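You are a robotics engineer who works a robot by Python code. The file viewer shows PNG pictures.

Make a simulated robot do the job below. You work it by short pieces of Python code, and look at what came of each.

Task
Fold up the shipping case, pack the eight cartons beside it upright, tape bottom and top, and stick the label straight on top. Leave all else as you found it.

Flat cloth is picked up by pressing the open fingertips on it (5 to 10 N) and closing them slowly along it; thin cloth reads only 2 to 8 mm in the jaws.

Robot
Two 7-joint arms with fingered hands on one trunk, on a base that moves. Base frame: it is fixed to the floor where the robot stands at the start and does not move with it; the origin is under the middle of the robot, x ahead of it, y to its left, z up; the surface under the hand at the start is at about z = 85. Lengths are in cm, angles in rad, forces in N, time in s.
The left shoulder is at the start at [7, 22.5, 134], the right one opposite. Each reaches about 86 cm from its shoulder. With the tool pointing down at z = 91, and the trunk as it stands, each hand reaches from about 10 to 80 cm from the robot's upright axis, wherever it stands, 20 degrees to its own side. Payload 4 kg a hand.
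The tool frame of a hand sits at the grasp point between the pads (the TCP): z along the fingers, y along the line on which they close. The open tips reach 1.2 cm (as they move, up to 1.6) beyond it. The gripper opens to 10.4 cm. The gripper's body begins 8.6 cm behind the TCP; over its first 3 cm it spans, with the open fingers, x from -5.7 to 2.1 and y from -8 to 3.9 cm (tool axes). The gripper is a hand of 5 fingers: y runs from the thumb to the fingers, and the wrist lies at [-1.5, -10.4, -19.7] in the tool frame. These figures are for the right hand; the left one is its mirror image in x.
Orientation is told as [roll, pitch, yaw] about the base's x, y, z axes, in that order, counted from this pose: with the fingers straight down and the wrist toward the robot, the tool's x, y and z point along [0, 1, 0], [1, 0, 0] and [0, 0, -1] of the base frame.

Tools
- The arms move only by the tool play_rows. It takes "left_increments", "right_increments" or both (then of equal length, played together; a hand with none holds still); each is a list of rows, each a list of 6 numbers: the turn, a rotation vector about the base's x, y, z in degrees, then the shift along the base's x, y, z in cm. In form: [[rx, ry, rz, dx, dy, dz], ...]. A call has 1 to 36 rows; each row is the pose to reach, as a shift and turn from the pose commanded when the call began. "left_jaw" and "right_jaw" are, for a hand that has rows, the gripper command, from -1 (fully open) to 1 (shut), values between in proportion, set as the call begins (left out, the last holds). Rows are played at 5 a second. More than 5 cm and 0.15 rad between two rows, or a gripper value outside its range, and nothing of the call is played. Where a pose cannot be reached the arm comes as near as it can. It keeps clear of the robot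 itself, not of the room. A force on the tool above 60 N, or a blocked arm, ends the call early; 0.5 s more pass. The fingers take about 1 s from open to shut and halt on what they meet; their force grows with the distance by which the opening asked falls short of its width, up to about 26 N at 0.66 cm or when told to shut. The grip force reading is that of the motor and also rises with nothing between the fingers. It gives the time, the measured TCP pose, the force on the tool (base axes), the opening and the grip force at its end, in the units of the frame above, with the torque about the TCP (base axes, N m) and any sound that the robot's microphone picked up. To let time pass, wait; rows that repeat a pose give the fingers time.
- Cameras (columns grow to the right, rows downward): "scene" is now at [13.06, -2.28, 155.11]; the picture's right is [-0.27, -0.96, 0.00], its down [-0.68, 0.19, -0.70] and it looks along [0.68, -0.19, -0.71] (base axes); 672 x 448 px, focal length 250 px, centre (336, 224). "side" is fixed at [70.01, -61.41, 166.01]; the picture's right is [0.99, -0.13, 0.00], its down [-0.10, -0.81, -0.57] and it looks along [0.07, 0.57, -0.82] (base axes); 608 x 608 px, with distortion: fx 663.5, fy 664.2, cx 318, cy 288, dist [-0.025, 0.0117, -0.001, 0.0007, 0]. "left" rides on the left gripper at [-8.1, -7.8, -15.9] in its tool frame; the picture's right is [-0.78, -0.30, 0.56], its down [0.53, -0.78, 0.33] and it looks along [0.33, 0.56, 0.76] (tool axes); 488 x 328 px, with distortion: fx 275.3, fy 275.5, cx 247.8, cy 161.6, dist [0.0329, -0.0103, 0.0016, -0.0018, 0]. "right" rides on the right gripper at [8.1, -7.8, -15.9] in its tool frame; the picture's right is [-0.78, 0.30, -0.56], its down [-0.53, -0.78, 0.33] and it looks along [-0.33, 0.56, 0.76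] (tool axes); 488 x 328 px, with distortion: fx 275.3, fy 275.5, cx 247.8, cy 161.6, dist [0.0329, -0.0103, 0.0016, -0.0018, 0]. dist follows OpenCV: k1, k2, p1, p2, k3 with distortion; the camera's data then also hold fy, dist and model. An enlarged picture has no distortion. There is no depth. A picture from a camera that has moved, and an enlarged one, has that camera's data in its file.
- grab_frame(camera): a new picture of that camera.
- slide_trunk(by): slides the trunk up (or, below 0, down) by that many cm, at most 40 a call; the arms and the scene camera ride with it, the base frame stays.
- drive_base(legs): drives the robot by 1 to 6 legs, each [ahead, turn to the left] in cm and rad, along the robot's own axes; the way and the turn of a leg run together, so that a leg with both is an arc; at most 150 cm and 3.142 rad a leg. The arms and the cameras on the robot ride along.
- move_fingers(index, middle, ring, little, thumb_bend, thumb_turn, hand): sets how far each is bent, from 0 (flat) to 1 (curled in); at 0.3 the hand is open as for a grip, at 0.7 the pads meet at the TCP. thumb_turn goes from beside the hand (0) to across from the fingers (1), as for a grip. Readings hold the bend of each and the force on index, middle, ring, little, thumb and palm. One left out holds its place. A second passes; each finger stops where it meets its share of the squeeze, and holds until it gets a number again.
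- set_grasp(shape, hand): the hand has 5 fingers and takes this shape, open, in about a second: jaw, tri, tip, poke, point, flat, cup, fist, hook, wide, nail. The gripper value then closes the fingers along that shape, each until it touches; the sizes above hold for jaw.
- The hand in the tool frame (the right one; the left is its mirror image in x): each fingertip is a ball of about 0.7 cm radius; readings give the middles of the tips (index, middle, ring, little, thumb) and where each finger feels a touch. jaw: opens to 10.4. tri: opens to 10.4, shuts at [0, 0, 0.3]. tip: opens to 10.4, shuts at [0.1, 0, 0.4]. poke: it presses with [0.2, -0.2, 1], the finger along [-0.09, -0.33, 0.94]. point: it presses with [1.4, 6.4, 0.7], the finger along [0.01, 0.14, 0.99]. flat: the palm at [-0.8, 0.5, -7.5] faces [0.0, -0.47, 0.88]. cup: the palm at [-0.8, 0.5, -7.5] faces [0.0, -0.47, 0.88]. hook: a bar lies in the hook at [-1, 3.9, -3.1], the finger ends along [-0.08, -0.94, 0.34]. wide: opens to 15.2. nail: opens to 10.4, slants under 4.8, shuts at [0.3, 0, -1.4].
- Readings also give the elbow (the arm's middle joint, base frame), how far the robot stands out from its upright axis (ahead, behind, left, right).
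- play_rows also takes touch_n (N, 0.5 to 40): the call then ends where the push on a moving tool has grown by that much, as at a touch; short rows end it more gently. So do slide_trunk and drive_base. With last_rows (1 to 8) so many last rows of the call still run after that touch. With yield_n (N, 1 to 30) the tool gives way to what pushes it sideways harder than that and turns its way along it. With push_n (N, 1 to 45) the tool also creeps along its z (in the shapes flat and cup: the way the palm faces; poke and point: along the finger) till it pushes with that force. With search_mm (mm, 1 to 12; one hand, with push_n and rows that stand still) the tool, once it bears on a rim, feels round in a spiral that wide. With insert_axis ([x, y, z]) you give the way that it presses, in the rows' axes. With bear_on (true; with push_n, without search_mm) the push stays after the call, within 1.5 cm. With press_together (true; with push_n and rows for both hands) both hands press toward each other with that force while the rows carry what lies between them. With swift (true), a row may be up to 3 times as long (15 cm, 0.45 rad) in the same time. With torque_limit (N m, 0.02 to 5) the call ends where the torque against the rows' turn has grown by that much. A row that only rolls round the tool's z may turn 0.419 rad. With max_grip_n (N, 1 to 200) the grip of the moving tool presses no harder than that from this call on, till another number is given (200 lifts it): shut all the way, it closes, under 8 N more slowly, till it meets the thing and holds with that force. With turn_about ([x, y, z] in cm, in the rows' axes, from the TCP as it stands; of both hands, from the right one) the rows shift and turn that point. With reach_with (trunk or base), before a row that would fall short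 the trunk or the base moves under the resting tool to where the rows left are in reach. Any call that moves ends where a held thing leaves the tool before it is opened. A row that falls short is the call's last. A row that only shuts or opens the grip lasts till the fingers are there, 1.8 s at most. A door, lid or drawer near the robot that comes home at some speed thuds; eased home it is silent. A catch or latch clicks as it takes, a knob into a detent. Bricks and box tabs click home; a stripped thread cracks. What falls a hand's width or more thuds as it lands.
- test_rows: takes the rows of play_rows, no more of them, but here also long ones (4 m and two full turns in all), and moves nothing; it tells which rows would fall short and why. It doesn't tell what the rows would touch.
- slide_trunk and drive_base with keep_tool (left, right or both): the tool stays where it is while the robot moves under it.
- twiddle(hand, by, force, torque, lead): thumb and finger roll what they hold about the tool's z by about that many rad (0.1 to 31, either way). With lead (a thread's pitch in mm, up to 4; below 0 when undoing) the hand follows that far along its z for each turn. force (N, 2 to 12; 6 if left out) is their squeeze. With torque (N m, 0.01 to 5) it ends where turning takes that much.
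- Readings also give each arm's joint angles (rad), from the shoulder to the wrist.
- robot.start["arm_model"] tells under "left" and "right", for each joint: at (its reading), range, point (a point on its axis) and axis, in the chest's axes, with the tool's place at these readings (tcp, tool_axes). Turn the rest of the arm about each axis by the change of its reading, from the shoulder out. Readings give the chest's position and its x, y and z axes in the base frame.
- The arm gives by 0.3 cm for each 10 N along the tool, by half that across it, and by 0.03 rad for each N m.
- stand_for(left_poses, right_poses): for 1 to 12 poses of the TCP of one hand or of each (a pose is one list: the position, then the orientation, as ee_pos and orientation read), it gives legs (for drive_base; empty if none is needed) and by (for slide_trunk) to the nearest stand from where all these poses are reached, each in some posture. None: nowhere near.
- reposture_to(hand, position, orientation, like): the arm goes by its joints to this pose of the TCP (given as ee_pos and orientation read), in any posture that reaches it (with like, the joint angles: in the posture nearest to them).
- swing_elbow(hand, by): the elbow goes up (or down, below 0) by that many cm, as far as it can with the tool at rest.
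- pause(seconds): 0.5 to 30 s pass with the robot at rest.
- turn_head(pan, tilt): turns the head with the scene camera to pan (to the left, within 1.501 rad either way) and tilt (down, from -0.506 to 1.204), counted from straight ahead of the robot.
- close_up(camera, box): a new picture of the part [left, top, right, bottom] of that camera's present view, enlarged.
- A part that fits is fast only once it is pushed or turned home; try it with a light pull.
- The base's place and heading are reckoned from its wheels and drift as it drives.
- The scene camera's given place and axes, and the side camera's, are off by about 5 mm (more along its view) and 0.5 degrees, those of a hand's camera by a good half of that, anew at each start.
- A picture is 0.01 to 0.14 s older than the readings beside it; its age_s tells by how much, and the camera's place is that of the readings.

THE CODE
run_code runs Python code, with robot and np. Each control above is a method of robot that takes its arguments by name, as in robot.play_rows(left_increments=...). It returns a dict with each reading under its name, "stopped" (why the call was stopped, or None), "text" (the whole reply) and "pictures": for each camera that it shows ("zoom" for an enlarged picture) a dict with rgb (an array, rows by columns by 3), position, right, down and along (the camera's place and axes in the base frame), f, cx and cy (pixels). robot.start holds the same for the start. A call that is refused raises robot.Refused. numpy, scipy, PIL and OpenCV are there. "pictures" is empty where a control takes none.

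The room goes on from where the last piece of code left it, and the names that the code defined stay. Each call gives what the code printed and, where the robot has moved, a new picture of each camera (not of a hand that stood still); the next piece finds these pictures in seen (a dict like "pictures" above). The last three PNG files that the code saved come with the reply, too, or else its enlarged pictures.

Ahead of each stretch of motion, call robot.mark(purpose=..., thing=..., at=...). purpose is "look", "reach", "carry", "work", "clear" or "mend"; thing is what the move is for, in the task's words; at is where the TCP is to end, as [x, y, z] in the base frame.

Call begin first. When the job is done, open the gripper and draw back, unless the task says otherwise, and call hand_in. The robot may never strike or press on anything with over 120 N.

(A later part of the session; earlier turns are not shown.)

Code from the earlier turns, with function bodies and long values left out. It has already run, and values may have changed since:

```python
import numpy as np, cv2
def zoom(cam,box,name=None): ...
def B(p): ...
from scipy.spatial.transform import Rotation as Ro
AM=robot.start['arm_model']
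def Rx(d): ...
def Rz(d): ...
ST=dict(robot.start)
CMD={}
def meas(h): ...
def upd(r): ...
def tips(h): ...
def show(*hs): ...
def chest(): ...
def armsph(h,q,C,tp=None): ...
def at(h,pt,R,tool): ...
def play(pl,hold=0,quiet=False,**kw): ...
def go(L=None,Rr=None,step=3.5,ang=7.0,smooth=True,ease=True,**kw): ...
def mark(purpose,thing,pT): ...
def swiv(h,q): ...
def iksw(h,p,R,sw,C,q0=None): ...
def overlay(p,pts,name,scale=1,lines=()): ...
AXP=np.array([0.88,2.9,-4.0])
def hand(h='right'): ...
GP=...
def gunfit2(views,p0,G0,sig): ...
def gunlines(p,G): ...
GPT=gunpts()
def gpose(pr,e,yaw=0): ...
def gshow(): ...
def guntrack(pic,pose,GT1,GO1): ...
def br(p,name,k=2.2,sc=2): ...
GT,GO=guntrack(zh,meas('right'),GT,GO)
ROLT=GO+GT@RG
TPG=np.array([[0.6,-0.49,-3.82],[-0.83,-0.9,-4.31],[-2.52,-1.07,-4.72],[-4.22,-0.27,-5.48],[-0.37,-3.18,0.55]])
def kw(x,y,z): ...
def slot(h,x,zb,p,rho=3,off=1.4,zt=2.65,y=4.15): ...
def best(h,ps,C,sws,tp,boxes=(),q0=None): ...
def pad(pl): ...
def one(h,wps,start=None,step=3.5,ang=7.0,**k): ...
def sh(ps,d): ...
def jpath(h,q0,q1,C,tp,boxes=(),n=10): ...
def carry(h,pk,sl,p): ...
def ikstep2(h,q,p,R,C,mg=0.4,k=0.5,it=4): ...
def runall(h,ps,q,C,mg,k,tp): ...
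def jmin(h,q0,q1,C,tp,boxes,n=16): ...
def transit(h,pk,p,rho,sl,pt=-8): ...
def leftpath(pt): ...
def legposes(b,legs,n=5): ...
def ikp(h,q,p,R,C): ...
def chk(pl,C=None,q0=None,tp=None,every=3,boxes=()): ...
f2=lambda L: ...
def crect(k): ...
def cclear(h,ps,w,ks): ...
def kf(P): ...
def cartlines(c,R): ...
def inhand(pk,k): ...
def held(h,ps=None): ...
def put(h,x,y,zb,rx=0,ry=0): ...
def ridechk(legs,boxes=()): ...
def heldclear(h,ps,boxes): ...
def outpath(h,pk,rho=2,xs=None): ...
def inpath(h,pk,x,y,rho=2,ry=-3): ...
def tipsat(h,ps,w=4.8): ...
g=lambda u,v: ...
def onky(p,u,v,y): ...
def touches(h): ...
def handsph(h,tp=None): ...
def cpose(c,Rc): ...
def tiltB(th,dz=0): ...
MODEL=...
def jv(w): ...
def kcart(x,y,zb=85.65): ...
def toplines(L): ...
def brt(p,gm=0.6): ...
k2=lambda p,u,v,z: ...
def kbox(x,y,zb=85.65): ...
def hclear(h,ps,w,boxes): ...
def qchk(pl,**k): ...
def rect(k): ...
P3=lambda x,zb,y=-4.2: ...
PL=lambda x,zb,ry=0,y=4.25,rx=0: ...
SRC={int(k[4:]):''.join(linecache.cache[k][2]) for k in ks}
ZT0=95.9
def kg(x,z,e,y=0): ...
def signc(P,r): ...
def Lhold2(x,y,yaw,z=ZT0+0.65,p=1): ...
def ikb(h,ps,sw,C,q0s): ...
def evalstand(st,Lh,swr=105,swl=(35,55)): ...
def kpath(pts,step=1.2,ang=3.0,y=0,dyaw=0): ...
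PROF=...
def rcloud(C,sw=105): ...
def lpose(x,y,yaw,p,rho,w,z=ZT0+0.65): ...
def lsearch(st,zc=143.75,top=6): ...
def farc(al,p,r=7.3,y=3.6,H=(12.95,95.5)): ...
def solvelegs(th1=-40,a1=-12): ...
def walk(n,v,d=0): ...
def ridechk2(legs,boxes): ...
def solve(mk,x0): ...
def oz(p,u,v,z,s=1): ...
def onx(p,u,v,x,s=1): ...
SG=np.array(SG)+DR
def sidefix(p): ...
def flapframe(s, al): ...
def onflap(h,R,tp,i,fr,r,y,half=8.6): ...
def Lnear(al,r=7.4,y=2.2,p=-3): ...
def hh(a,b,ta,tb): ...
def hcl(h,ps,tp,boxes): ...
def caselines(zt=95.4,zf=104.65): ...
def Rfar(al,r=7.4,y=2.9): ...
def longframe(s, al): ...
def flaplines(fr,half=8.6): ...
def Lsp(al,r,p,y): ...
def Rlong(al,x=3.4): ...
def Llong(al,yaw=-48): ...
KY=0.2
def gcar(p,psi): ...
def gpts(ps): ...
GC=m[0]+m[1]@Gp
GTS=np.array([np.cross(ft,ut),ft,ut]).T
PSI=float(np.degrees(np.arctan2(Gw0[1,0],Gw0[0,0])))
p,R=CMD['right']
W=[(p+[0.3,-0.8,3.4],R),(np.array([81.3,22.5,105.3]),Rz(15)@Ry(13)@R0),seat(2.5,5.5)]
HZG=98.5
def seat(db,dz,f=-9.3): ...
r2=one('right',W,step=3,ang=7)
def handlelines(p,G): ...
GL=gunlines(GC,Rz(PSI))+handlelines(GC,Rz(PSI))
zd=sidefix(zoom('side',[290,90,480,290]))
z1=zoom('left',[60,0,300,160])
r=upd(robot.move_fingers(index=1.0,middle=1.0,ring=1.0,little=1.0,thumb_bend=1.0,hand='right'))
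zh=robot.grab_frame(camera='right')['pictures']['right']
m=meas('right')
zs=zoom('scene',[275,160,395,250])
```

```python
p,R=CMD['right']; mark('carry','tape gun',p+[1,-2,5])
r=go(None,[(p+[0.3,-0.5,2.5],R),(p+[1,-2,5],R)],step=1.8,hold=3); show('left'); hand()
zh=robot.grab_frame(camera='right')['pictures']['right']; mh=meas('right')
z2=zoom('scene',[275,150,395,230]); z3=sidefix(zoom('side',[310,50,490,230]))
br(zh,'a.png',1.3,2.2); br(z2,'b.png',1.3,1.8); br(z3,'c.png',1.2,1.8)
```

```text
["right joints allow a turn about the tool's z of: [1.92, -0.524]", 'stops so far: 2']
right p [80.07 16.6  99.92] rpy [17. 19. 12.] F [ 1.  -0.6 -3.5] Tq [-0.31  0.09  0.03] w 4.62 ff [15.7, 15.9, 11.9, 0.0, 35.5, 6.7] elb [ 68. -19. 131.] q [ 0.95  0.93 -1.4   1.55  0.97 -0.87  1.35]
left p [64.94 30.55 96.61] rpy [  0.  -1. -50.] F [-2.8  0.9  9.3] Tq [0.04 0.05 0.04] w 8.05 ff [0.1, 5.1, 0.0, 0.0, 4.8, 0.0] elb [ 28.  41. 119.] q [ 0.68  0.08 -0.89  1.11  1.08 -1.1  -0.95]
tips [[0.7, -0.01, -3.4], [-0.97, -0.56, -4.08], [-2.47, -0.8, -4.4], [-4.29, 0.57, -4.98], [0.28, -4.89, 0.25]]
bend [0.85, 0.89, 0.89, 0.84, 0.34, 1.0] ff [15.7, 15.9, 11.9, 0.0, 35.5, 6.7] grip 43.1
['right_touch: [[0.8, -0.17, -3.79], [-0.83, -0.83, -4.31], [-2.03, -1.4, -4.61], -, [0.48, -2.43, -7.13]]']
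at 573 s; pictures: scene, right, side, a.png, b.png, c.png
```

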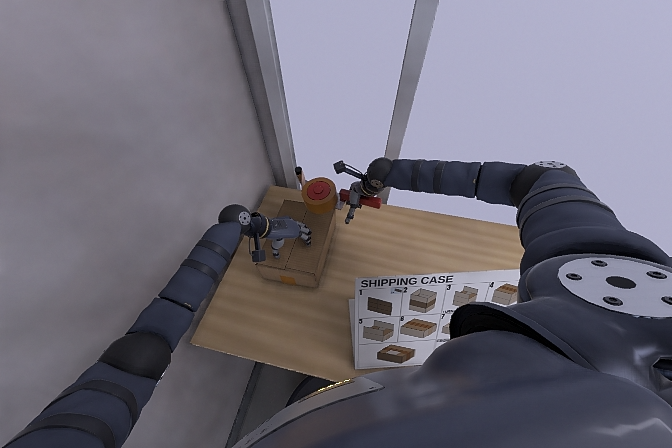

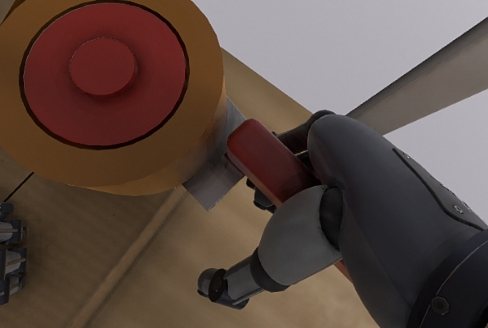

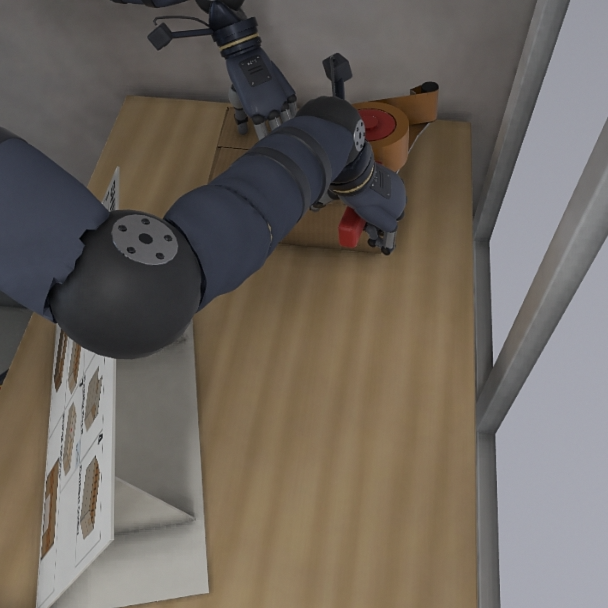

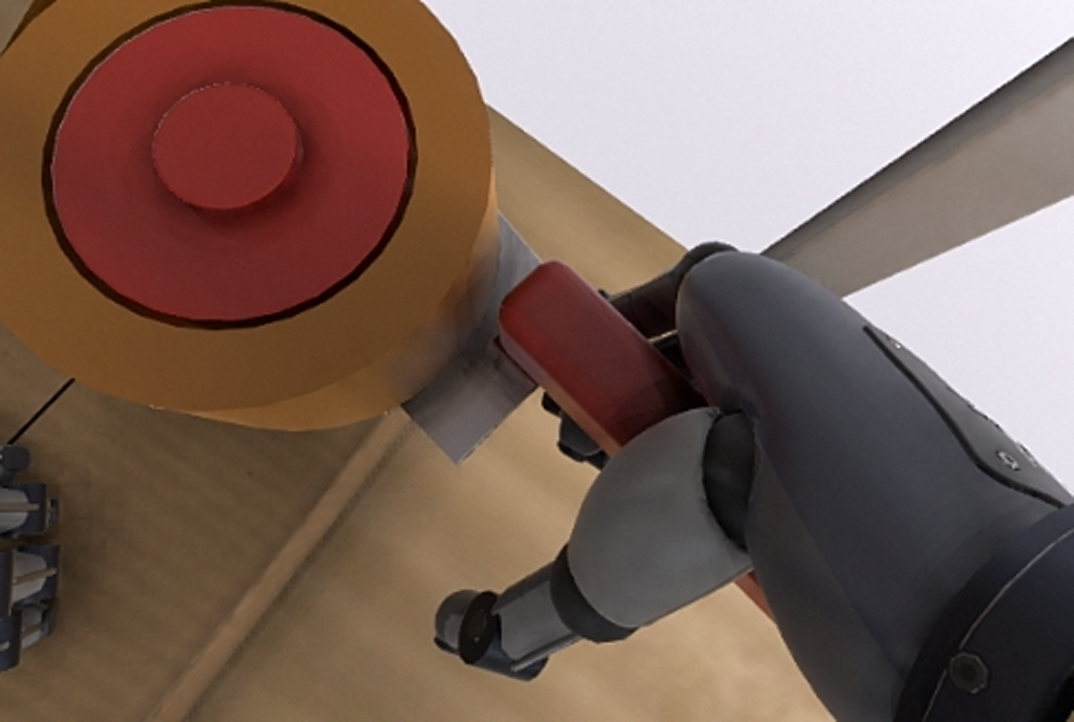

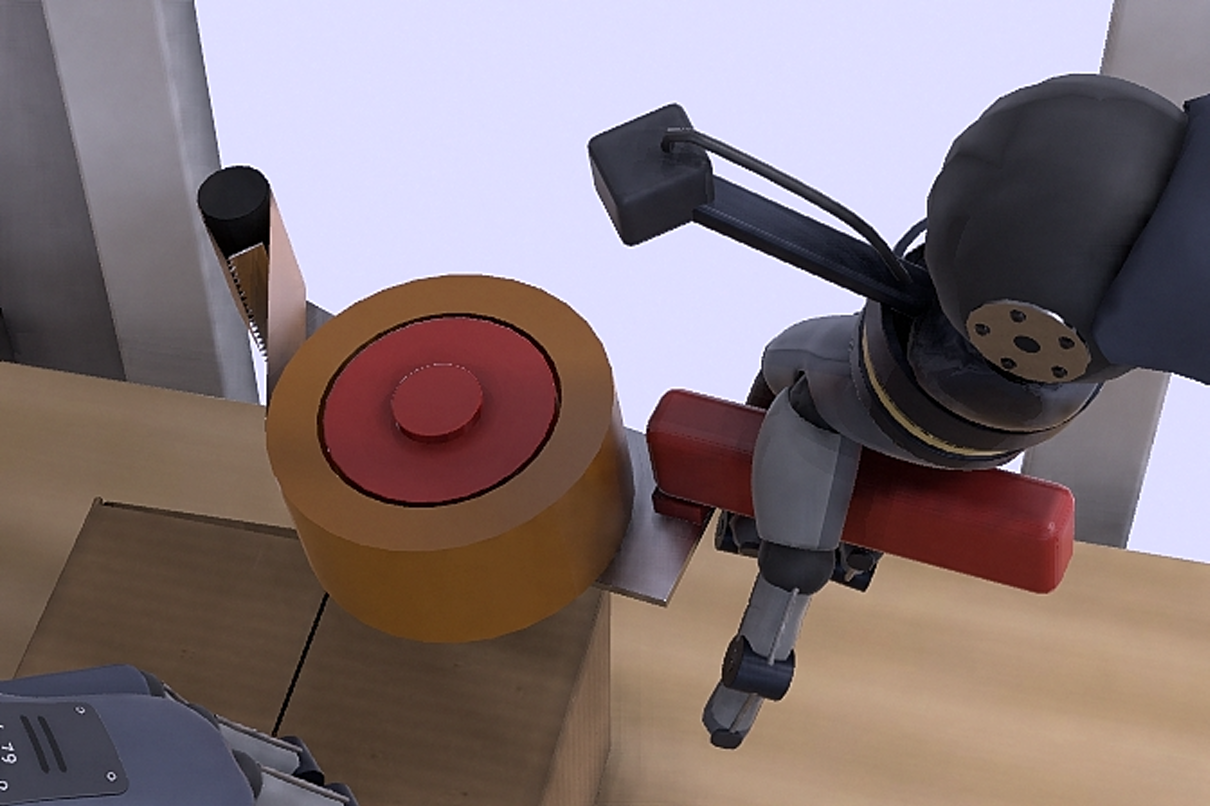

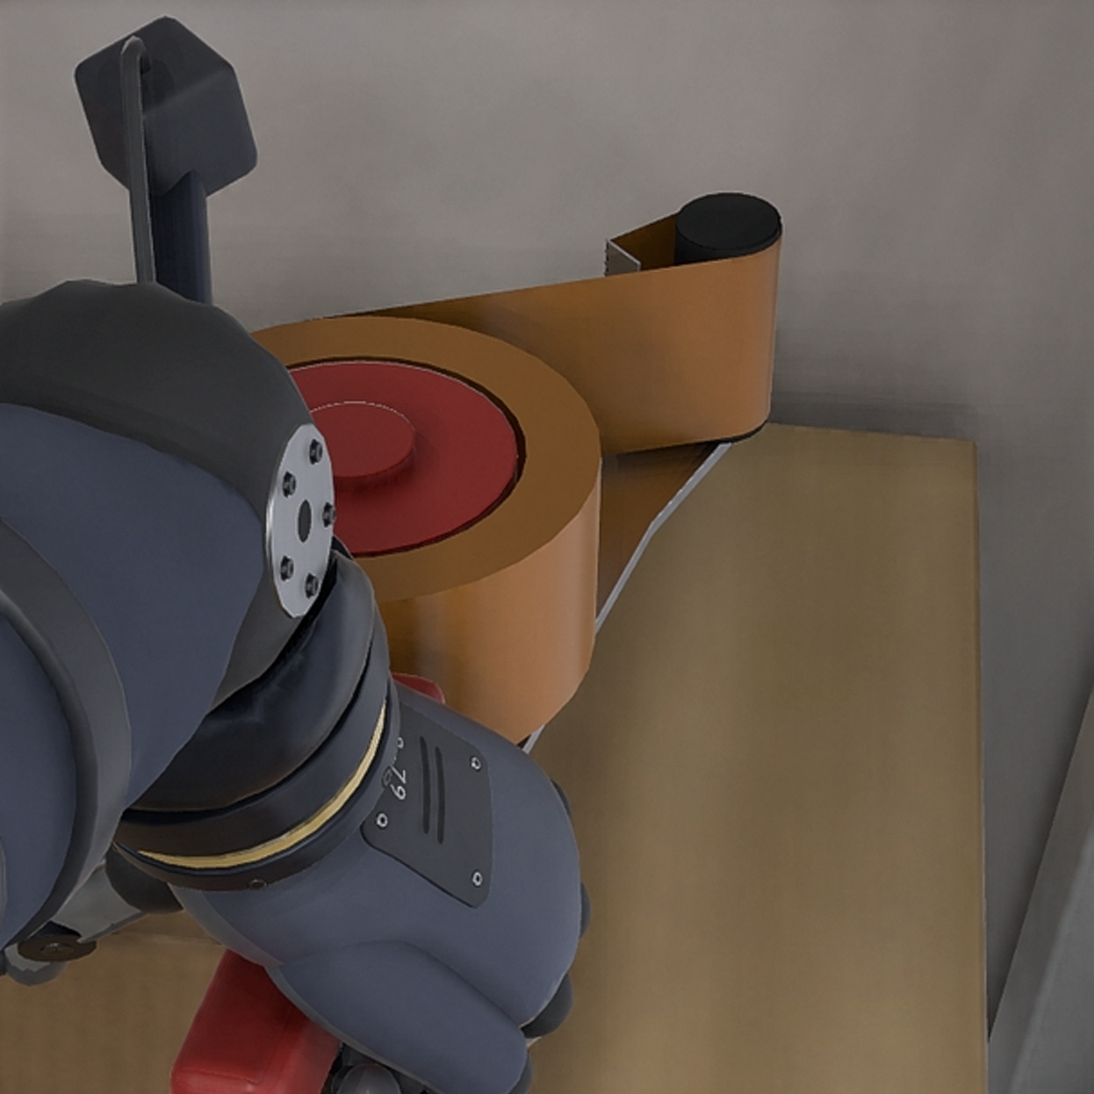

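```python
print(GP)
views2=[(zh,2.2,{'plate':(457,463),'knob':(226,145)},{(5.3,2.5):[(476,85),(490,180),(440,305),(330,385),(200,412),(75,378),(428,8)],(5.3,-2.5):[(300,430),(380,416),(240,425)]}),
 (z2,1.8,{'plate':(666,603),'knob':(436,400),'roller':(233,194),'blade':(229,262),'hrear':(1055,523)},{(5.3,2.5):[(460,275),(612,385),(430,550),(266,430),(560,497),(330,318)],(5.3,-2.5):[(455,641),(560,608),(340,602)]}),
 (z3,1.8,{'knob':(357,438),'roller':(729,222),'blade':(608,240)},{(5.3,2.5):[(360,317),(600,445),(480,578),(520,358)],(5.3,-2.5):[(560,712)]})]
GTold,GOold,ROLTold=GT.copy(),GO.copy(),ROLT.copy()
pg,Gg,mm=gunfit2(views2,mh[0]+mh[1]@GO,mh[1]@GT,[0.2,0.5,0.5])
GT=mh[1].T@Gg; GO=mh[1].T@(pg-mh[0]); RG=np.array([5.96+mm[5],10.55+mm[6],0]); ROLT=GO+GT@RG
print('GT',GT.round(3),'GO',GO.round(2),'RG',RG.round(2),'ROLT',ROLT.round(2)); print('vs old (b,f,u) deg',np.degrees(Ro.from_matrix(GTold.T@GT).as_rotvec()).round(1))
print('wrist in gun frame new/old',(GT.T@(np.array([-1.5,-10.4,-19.7])-ROLT)).round(1),(GTold.T@(np.array([-1.5,-10.4,-19.7])-ROLTold)).round(1))
GLh=gunlines(pg,Gg)+handlelines(pg,Gg)
overlay(zh,[],'a.png',2.2,GLh); overlay(z2,tips('right'),'b.png',1.8,GLh); overlay(z3,tips('right'),'c.png',1.8,GLh)
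```

```text
{'knob': (0, 0, 3.2), 'roller': (5.96, 10.55, 2.6), 'plate': (-1.28, -7.5, -2.7), 'blade': (3.34, 9.42, 2.5), 'hrear': (1.92, -18.44, 1.45)}
res [-0.02  0.01 -0.03  0.02  0.02 -0.01  0.01 -0.05 -0.03  0.04 -0.01  0.03 -0.03  0.05 -0.04  0.04  0.04  0.01 -0.01  0.05 -0.03 -0.01  0.   -0.04 -0.01 -0.02
 -0.03 -0.06 -0.02  0.01  0.03 -0.02  0.02  0.05  0.02  0.09 -0.02 -0.01 -0.05  0.04  0.    0.01 -0.06  0.   -0.01  0.01 -0.04  0.05  0.07 -0.04 -0.01 -0.15
  0.01]
model [ 0.03 -0.11] [[-0.    0.   -0.38]
 [ 0.07 -0.03 -0.07]
 [-0.03  0.11 -0.12]
 [ 0.11 -0.08 -0.07]
 [ 0.19 -0.27  0.07]]
offs [[-0.07  0.03 -0.11]
 [ 0.07 -0.11  0.45]
 [ 0.4   0.01  0.11]]
GT [[-0.25  0.88  0.4 ]
 [ 0.83  0.41 -0.37]
 [-0.49  0.24 -0.83]] GO [10.04  1.51 -2.14] RG [ 6.03 10.52  0.  ] ROLT [17.83 10.81 -2.54]
vs old (b,f,u) deg [ -1.  -16.2   6.3]
wrist in gun frame new/old [ -4.5 -29.8  14.5] [ -7.7 -30.3  13.7]
at 573 s; pictures: a.png, b.png, c.png
```

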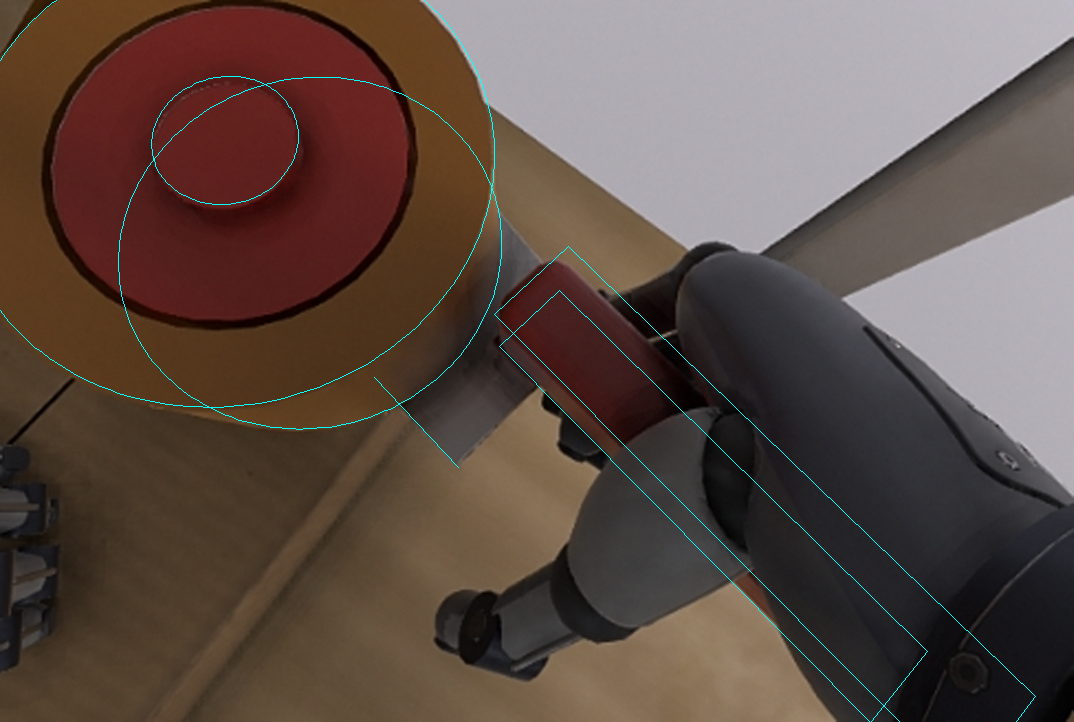

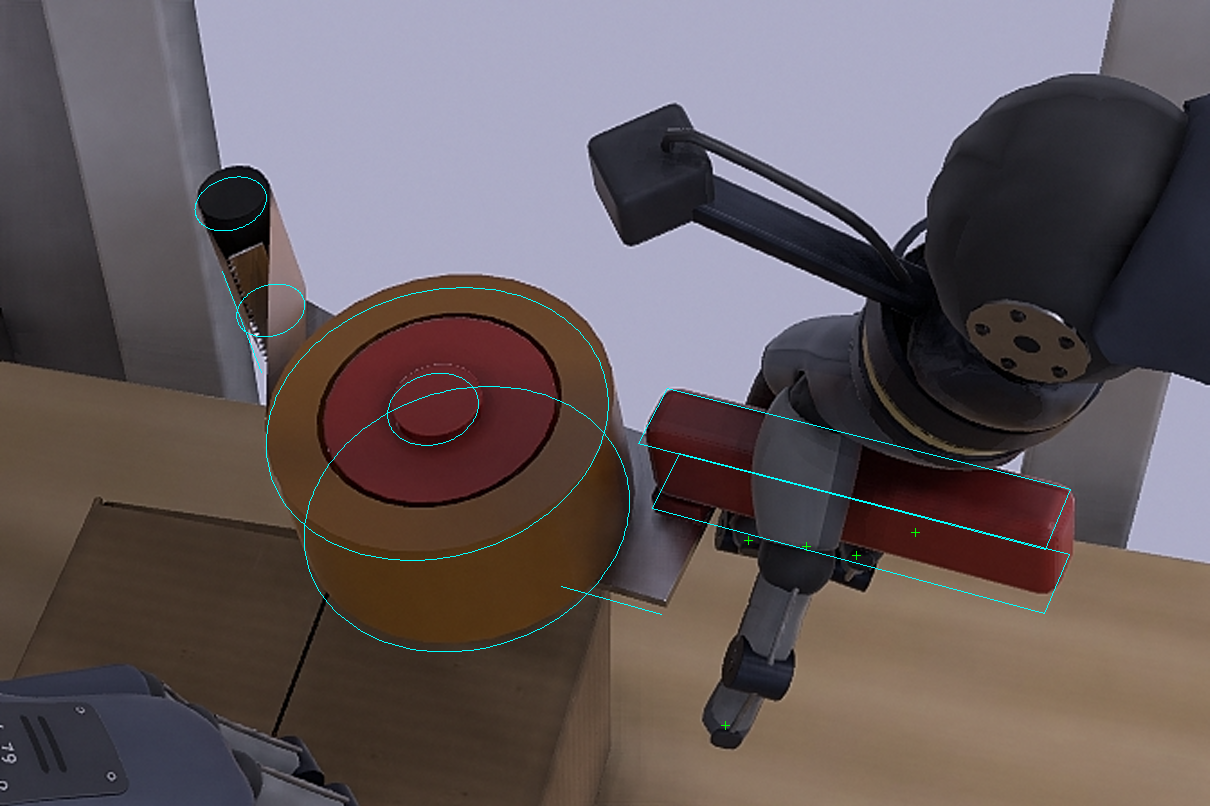

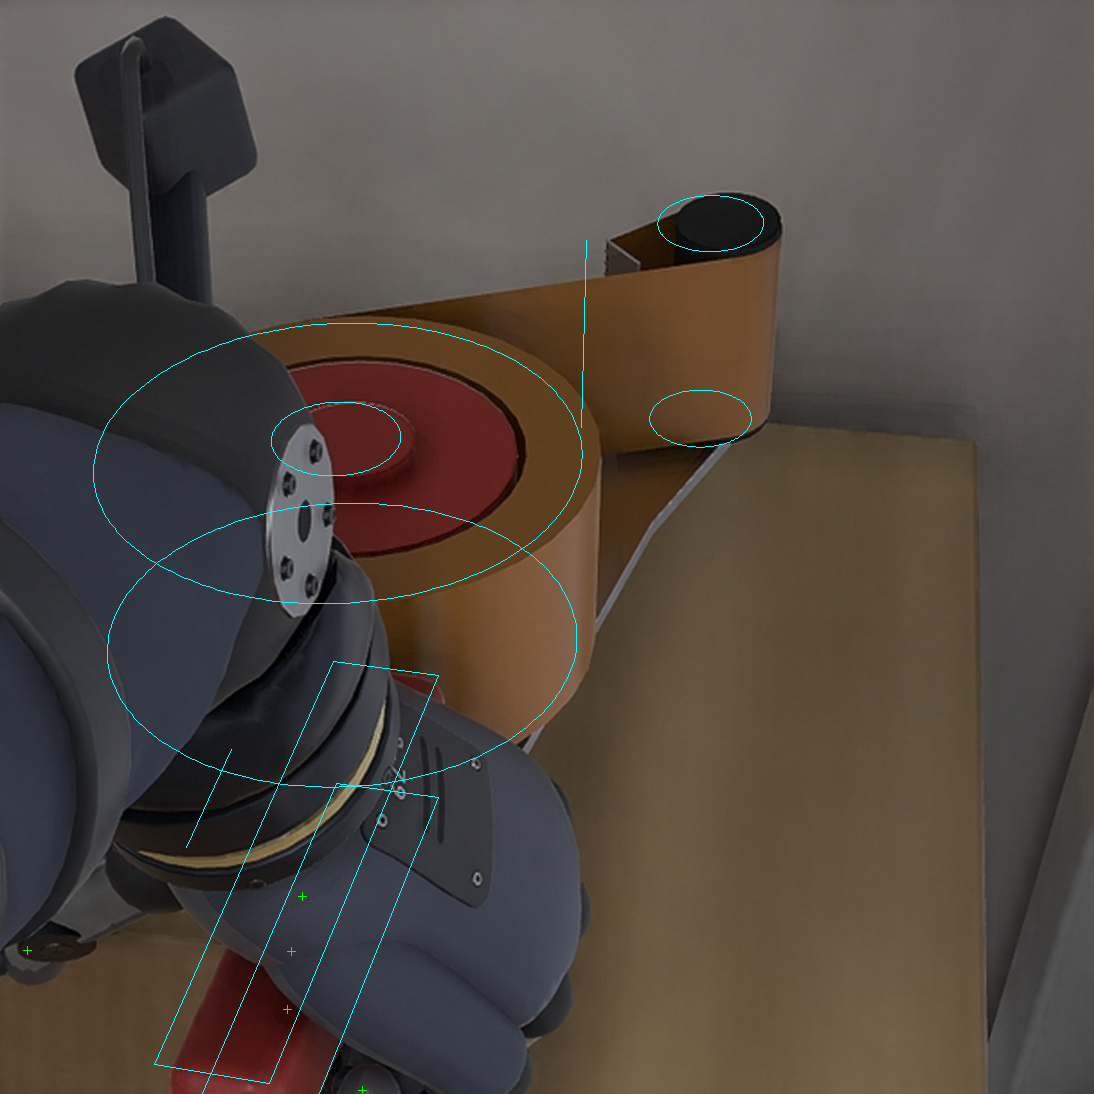

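```python
def sidefix(p): return dict(p,position=np.array(p['position'])+B(np.array([-0.4,0.9,0])))
CAL=dict(pic=zh,pose=(mh[0].copy(),mh[1].copy()),GT=GT.copy(),GO=GO.copy())
r=upd(robot.move_fingers(little=1.0,hand='right')); print(r['stopped']); hand()
print(np.array([GT.T@(np.array(t)-GO) for t in ST['right_fingertips']]).round(2))
zh2=robot.grab_frame(camera='right')['pictures']['right']; G1,O1=guntrack(zh2,meas('right'),GT,GO)
```

```text
None
tips [[0.7, -0.01, -3.4], [-0.86, -0.51, -4.04], [-2.56, -0.77, -4.54], [-3.93, -0.24, -5.36], [0.44, -4.95, 0.22]]
bend [0.85, 0.9, 0.89, 0.9, 0.34, 1.0] ff [16.9, 15.4, 11.5, 13.9, 43.2, 8.5] grip 54.8
['right_touch: [[0.84, -0.14, -3.79], [-0.85, -0.74, -4.41], [-1.99, -1.49, -4.56], [-3.39, -0.77, -5.58], [0.41, -2.38, -7.05]]']
[[  1.66  -9.16  -2.15]
 [  1.94 -10.89  -2.05]
 [  2.39 -12.62  -2.23]
 [  3.58 -13.81  -2.29]
 [ -4.18 -10.5   -3.43]]
n 184 rms 1.10 rot(b,f,u) deg [-0.44  0.17 -0.41] shift [ 0.   -0.02 -0.01] roller moved (b,f,u) [ 0.15 -0.04 -0.18]
at 574 s; pictures: scene, side
```

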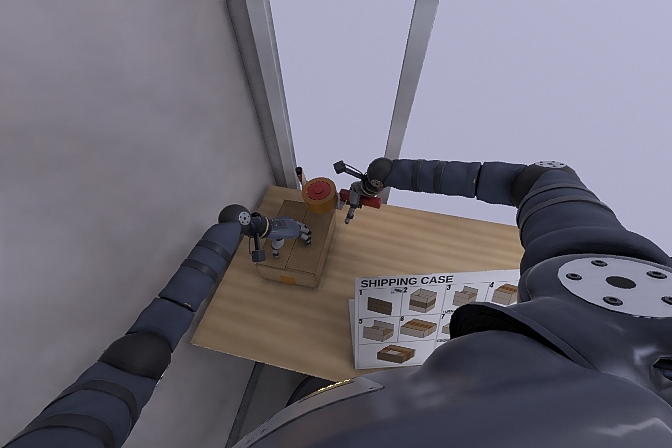

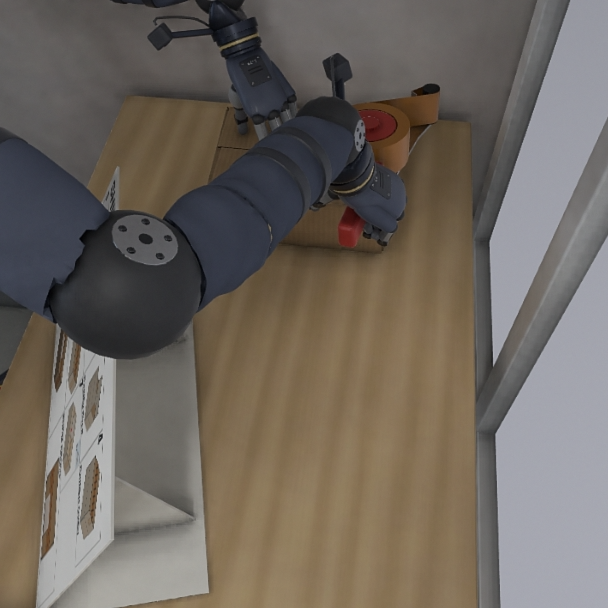

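```python
print(len(SRC)); 
for i in range(len(SRC)-9,len(SRC)-4):
    print('#####',i); print(SRC[i][:2200])
ps={c:robot.grab_frame(camera=c)['pictures'][c] for c in ('scene','side','right','left')}
br(ps['scene'],'a.png',1.2,2); br(ps['side'],'b.png',1.0,2); br(ps['right'],'c.png',1.3,2)
```

```text
287
##### 278
mark('clear','carton',l1[1][0])
r=play({'left':[sh(cur,(0,0,-0.15)),sh(cur,(-0.05,0,-0.15))]+l1[:2]},left_jaw=jv(5.6))
if not r['stopped']:
    mark('reach','carton',pk[0])
    r=play({'left':l1[2:]},left_jaw=jv(7.4))
pl_=robot.grab_frame(camera='left')['pictures']['left']
overlay(brt(pl_),[],'a.png',2,toplines(rect('c3')))
zs=zoom('scene',[170,200,290,320],'b.png')
##### 279
print('D_L',[kf(T(onz(zs,u,v,89.65))).round(2) for u,v in [(327,141),(403,148),(385,196),(304,189)]])
print('B_L',[kf(T(onz(zs,u,v,89.65))).round(2) for u,v in [(279,253),(360,261),(338,319),(255,309)]])
pk=sh(pk,(-0.15,0,0))
r=play({'left':one('left',[pk],step=1.5)},touch_n=4)
if not r['stopped']:
    r=play({'left':[pk]*3},left_jaw=1,max_grip_n=10)
hand('left')
##### 280
m=meas('left'); CP['tmp']=(CP['c3'][0],-13); IH['left']=inhand(m,'tmp'); print(IH['left'][0]); IH['left'][0][1]=-0.35
w2=[sh(pk,(0,-0.8,4.5)),(np.array([59.3,47.3,101]),hR('left',-9,4,5)),(np.array([61,45.5,108.6]),hR('left',-7,1,5)),(np.array([68,38.5,110.2]),hR('left',-3,2,4)),PL(1.0,106.2,0,4.0,-1),PL(1.1,103,1,4.1,-1),PL(1.1,96,3,4.3,-2),PL(1.1,90.8,4,4.4,-2)]
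l2=one('left',w2,step=4.3,ang=8); heldclear('left',l2,kwalls())
q=chk({'left':l2},tp={'left':jawtips('left',4.8)},every=0,boxes=kwalls())
MODEL[:]=[.6,1]; q=chk({'left':l2},tp={'left':jawtips('left',4.8)},every=3,boxes=kwalls()); MODEL[:]=[.5,.5]
print(max(cartlines(*held('left',x))[0][:,1].max() for x in l2))
##### 281
mark('carry','carton',PL(1.7,85.5)[0])
r=play({'left':l2})
c,Rc=held('left'); print(kf(c))
pl_=robot.grab_frame(camera='left')['pictures']['left']
overlay(brt(pl_),[],'a.png',2,cartlines(c,Rc)+toplines(kcart(6.8,4.55))+toplines(kcart(1.6,-4.1,85.4))+toplines(kcart(-4.6,4.35)))
zs=zoom('scene',[190,220,280,280],'b.png')
##### 282
V=cartlines(c,Rc)
print('model top',[kf(v).round(2) for v in V[1][:4]]); print('model bot',[kf(v).round(2) for v in V[0][:4]])
print('near-right top',kf(T(onz(zs,303,300,V[1][0][2]))),'near-left top',kf(T(onz(zs,141,284,V[1][3][2]))),'far-right top',kf(T(onz(zs,348,196,V[1][1][2]))))
print('near-right bot',kf(T(onz(zs,333,344,V[0][0][2]))),'near-left bot',kf(T(onz(zs,180,331,V[0][3][2]))),'far-right bot',kf(T(onz(zs,380,245,V[0][1][2]))))
print('B_L far',kf(T(onz(zs,187,356,89.65))),kf(T(onz(zs,348,373,89.65))),'D_L',kf(T(onz(zs,426,147,89.65))),kf(T(onz(zs,389,245,89.65))))
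at 574 s; pictures: a.png, b.png, c.png
```

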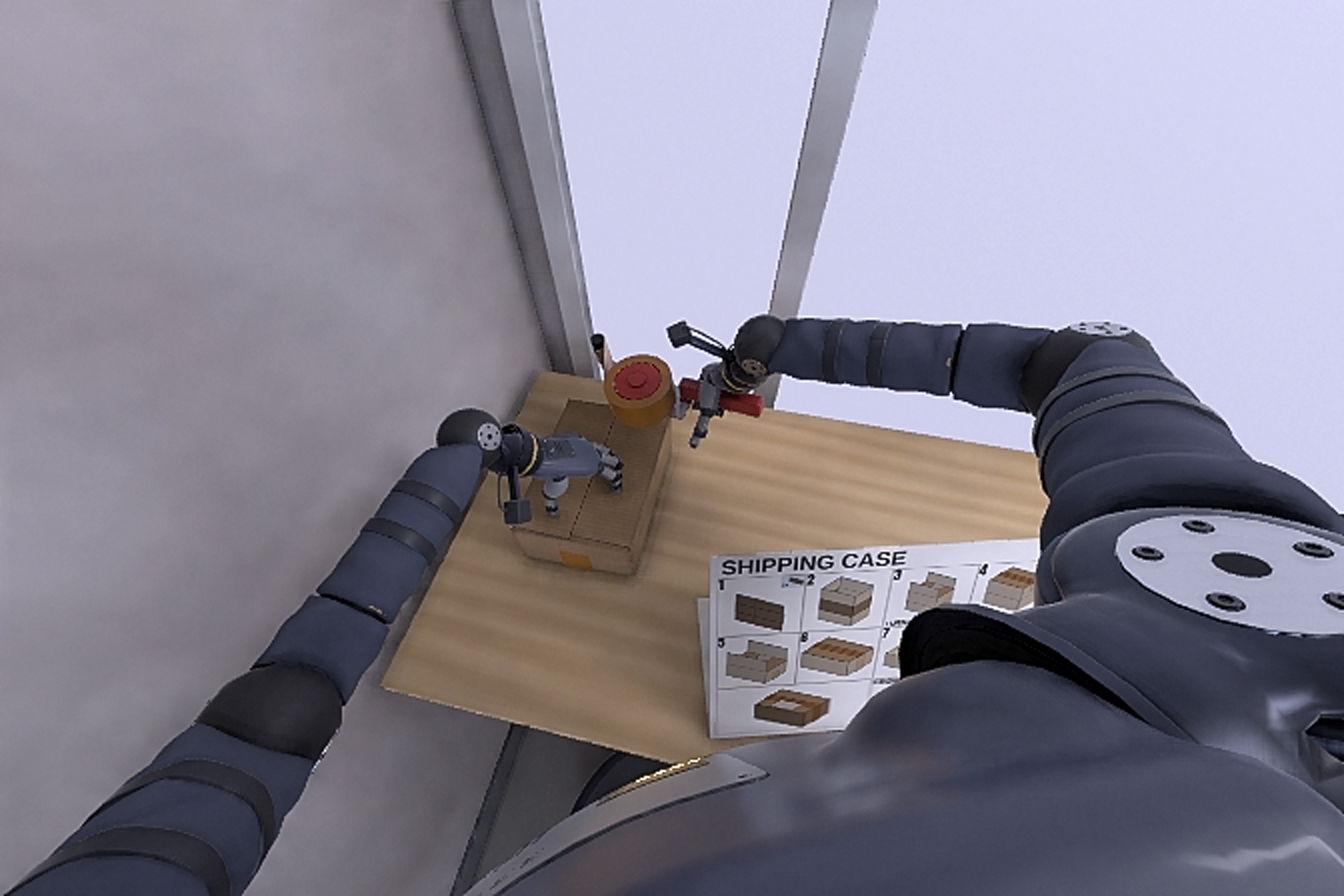

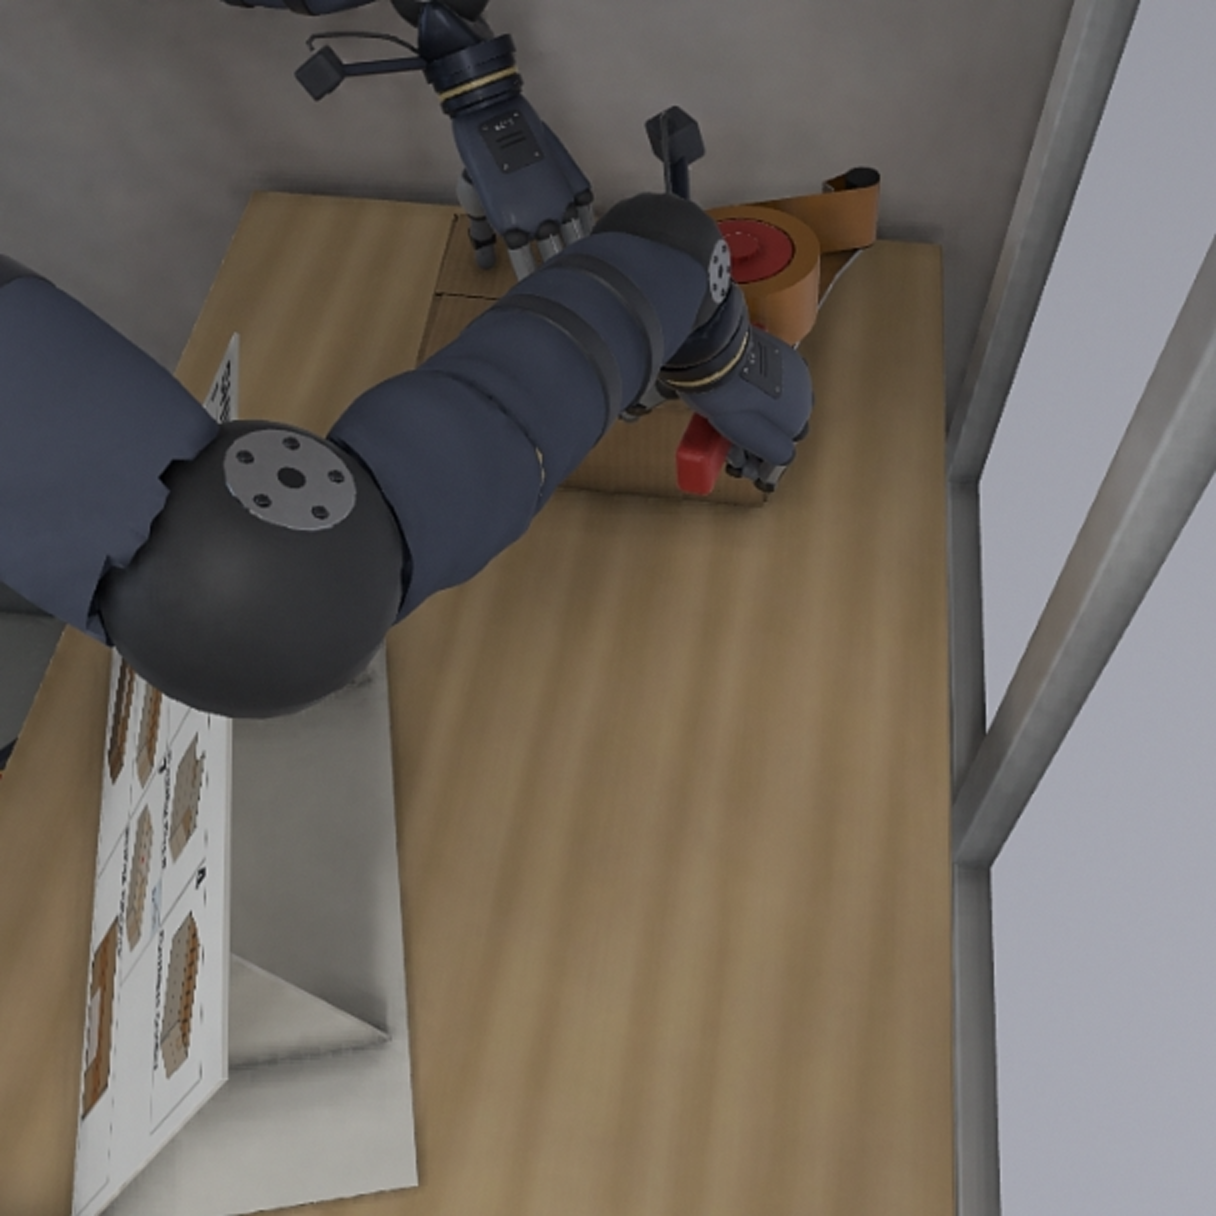

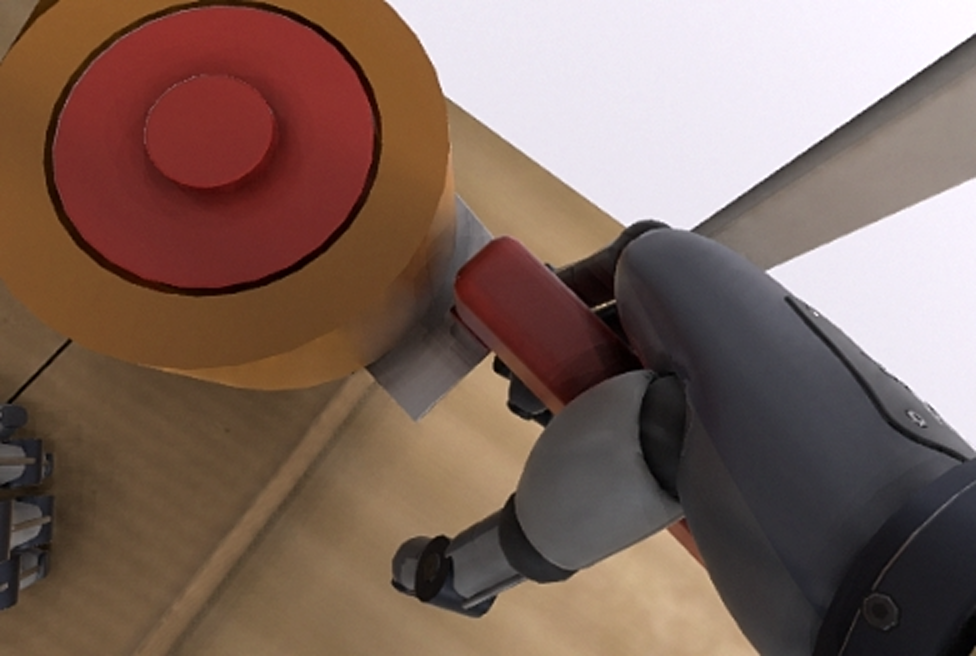

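```python
print(GT.round(3),GO.round(2),G1.round(3),O1.round(2),RG,PROF,ZT0,MODEL)
print(np.array(AM['right']['range']).round(2))
print(ST['text'])
print(GPT.shape, GPT.min(0),GPT.max(0)); print(SG)
```

```text
[[-0.25  0.88  0.4 ]
 [ 0.83  0.41 -0.37]
 [-0.49  0.24 -0.83]] [10.04  1.51 -2.14] [[-0.25  0.88  0.41]
 [ 0.83  0.41 -0.37]
 [-0.49  0.25 -0.83]] [10.    1.61 -2.11] [ 6.03 10.52  0.  ] [(6.3, 97.10000000000001, 68), (1.5, 97.10000000000001, 60), (-2.5, 97.10000000000001, 49), (-7.5, 97.10000000000001, 37), (-13, 97.10000000000001, 32), (-14.4, 95.9, 31), (-14.4, 89.9, 31), (-14.4, 89.9, 57)] 95.9 [0.5, 0.5]
[[-1.15  2.97]
 [-0.4   2.57]
 [-2.57  2.57]
 [ 0.03  2.51]
 [-2.86  2.86]
 [-2.01  2.01]
 [-3.    3.  ]]
time: 573.9
left_ee_pos: [70.41, 13.93, 96.61]
left_orientation: [0.003, -0.018, -1.121]
left_contact_force: [-2.2, 1.0, 9.1]
left_mean force: [-1.98, 1.36, 9.45]
left_torque: [0.06, 0.03, 0.03]
left_width: 8.05
left_grip_force: 0.5
left_shape: jaw
left_bend: [0.39, 0.4, 0.38, 0.39, 0.39, 0.98]
left_finger forces: [0.1, 5.0, 0.0, 0.0, 4.5, 0.0]
left_fingertips: [[-0.56, 4.86, 0.33], [0.96, 4.61, 0.36], [2.82, 4.94, 0.0], [4.3, 4.93, -1.54], [-0.03, -5.09, 0.34]]
left_touch: [-, [0.92, 4.58, 1.18], -, -, [-0.5, -5.64, 1.0]]
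left_joint angles: [0.682, 0.084, -0.885, 1.108, 1.082, -1.105, -0.951]
left_elbow: [36.87, 32.82, 118.8]
right_ee_pos: [81.7, -3.26, 99.91]
right_orientation: [0.302, 0.327, -0.036]
right_contact_force: [-0.4, 0.2, -3.5]
right_mean force: [0.16, 0.03, -4.0]
right_torque: [-0.33, 0.13, 0.01]
right_width: 4.69
right_grip_force: 54.8
right_shape: fingers
right_bend: [0.85, 0.9, 0.89, 0.9, 0.34, 1.0]
right_finger forces: [16.9, 15.4, 11.5, 13.9, 43.2, 8.5]
right_fingertips: [[0.7, -0.01, -3.4], [-0.86, -0.51, -4.04], [-2.56, -0.77, -4.54], [-3.93, -0.24, -5.36], [0.44, -4.95, 0.22]]
right_touch: [[0.84, -0.14, -3.79], [-0.85, -0.74, -4.41], [-1.99, -1.49, -4.56], [-3.39, -0.77, -5.58], [0.41, -2.38, -7.05]]
right_joint angles: [0.953, 0.932, -1.403, 1.546, 0.97, -0.871, 1.349]
right_elbow: [61.33, -34.8, 131.41]
trunk travel left (down, up): [-93.1, 0.9]
robot x, y, heading: [20.2, -0.32, 0.402]
stands out: [61.0, 27.0, 31.7, 54.9]
chest position: [19.97, -0.47, 143.4]
chest axes: [[0.9195, 0.3932, 0.0005], [-0.3932, 0.9195, -0.0001], [-0.0005, -0.0001, 1.0]]
head pan, tilt: [-0.422, 0.951]
stops so far: 2
(139, 3) [ -5.3 -18.8  -2.8] [ 7.12 11.65  2.9 ]
[[ 53.38  10.   111.83]
 [ 64.69 -30.35 111.67]
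 [ 50.39 -34.25  85.3 ]
 [ 39.08   6.13  85.3 ]]
at 574 s; pictures: none, as the robot has not moved
```

```python
GT,GO=G1,O1; ROLT=GO+GT@RG; TPG=np.array(ST['right_fingertips']); ZT0=95.55
C=chest()
def bendv(x,z,e,sw,dyaw=0):
    ps=gpose(kw(x,0,z),e,KY+dyaw); best=None
    for q0 in ([1.2,0.8,-1.4,1.9,-1.5,0.7,0.6],[1.2,0.5,-1.8,2.2,0.2,-1.0,-1.2],[1.3,0.6,-1.5,0.8,-0.6,1.1,-0.3]):
        q,er=iksw('right',*ps,sw,C,q0)
        if best is None or er<best[1]-1e-3: best=(q,er)
    q,er=best; a=q[4] if q[5]>0 else q[4]-np.pi
    P,r_=armsph('right',q,C); ds=signc(P,r_)
    return '%5.2f/%4.2f s%3.0f%s'%((a+5)%(2*np.pi)-5,abs(q[5]),ds,'!' if er>0.02 else ' ')
print('sw 50 70 90 110 130')
for x,z,es in ((14.3,90,(85,78)),(14.3,96.7,(85,75)),(6,96.75,(75,60,45)),(-1,96.75,(75,60,45,30)),(-8,96.75,(60,45,30)),(-14.3,96,(45,30)),(-14.3,89.7,(30,45,57))):
    print('x',x,z)
    for e in es: 
        ps=kg(x,z,e); print('  e',e,' | '.join(bendv(x,z,e,sw) for sw in (50,70,90,110,130)),'wrist',(ps[0]+ps[1]@[-1.5,-10.4,-19.7]).round(0))
print(swiv('right',ST['right_joint angles']))
```

```text
sw 50 70 90 110 130
x 14.3 90
  e 85 -1.31/0.88 s 10  | -0.93/0.75 s 13  | -0.48/0.66 s 17  |  0.02/0.63 s 20  |  0.52/0.67 s 22  wrist [ 88.  17. 120.]
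  e 78 -1.46/0.77 s  7  | -1.10/0.60 s 12  | -0.59/0.46 s 17  |  0.09/0.41 s 21  |  0.73/0.49 s 24  wrist [ 84.  17. 120.]
x 14.3 96.7
  e 85 -1.41/0.92 s 12  | -1.05/0.75 s 16  | -0.61/0.63 s 20  | -0.07/0.57 s 23  |  0.49/0.61 s 26  wrist [ 88.  17. 127.]
  e 75 -1.64/0.80 s  8  | -1.34/0.58 s 14  | -0.88/0.39 s 20  | -0.06/0.29 s 24  |  0.81/0.37 s 27  wrist [ 83.  17. 127.]
x 6 96.75
  e 75 -1.91/0.75 s  5  | -1.77/0.50 s 12  | -1.62/0.25 s 19  |  0.82/0.02 s 23  | -4.64/0.28 s 23  wrist [ 74.  17. 127.]
  e 60 -2.37/0.67 s  2  | -2.50/0.49 s 10  | -2.87/0.36 s 16  | -3.45/0.36 s 16  | -3.80/0.50 s 16  wrist [ 67.  17. 125.]
  e 45 -2.91/0.62 s  1  | -3.15/0.58 s  8  | -3.39/0.62 s  9  | -3.55/0.72 s  9  | -3.63/0.84 s  9  wrist [ 60.  17. 121.]
x -1 96.75
  e 75 -2.17/0.74 s  3  | -2.19/0.51 s 11  | -2.45/0.29 s 18  | -3.37/0.22 s 18  | -3.99/0.38 s 18  wrist [ 67.  17. 127.]
  e 60 -2.67/0.73 s  2  | -2.84/0.61 s 10  | -3.12/0.56 s 12  | -3.40/0.60 s 12  | -3.60/0.71 s 12  wrist [ 60.  17. 125.]
  e 45 -3.19/0.75 s  1  | -3.34/0.79 s  6  | -3.45/0.86 s  7  | -3.50/0.96 s  8  | -3.51/1.07 s  8  wrist [ 53.  17. 121.]
  e 30 -3.68/0.81 s -0  | -3.71/0.97 s  2  | -3.67/1.13 s  3  | -3.59/1.27 s  4  | -3.49/1.37 s  4  wrist [ 47.  17. 116.]
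x -8 96.75
  e 60 -2.95/0.83 s  1  | -3.09/0.79 s  8  | -3.25/0.80 s  8  | -3.38/0.85 s  8  | -3.47/0.94 s  8  wrist [ 53.  17. 125.]
  e 45 -3.41/0.93 s  1  | -3.46/1.02 s  4  | -3.47/1.12 s  4  | -3.44/1.22 s  4  | -3.38/1.30 s  4  wrist [ 46.  17. 121.]
  e 30 -3.79/1.06 s -0  | -3.72/1.23 s  3  | -3.61/1.39 s  4  | -3.47/1.50 s  4  | -3.35/1.55 s  4  wrist [ 40.  17. 116.]
x -14.3 96
  e 45 -3.56/1.11 s  1  | -3.53/1.24 s  6  | -3.46/1.35 s  6  | -3.36/1.43 s  6  | -3.24/1.48 s  6  wrist [ 39.  17. 120.]
  e 30 -3.83/1.27 s -0  | -3.70/1.45 s  3  | -3.53/1.58 s  7  | -3.34/1.67 s  8  | -3.20/1.68 s  8! wrist [ 34.  17. 115.]
x -14.3 89.7
  e 30 -3.95/1.18 s -1  | -3.80/1.36 s  1  | -3.62/1.51 s  3  | -3.44/1.60 s  6  | -3.40/1.58 s  7! wrist [ 34.  17. 109.]
  e 45 -3.71/0.98 s -1  | -3.67/1.14 s  2  | -3.59/1.28 s  4  | -3.47/1.39 s  4  | -3.38/1.43 s  5  wrist [ 39.  17. 114.]
  e 57 -3.43/0.82 s -0  | -3.50/0.91 s  3  | -3.53/1.03 s  3  | -3.51/1.14 s  3  | -3.45/1.23 s  3  wrist [ 45.  17. 117.]
90.18343454750179
at 574 s; pictures: none, as the robot has not moved
```

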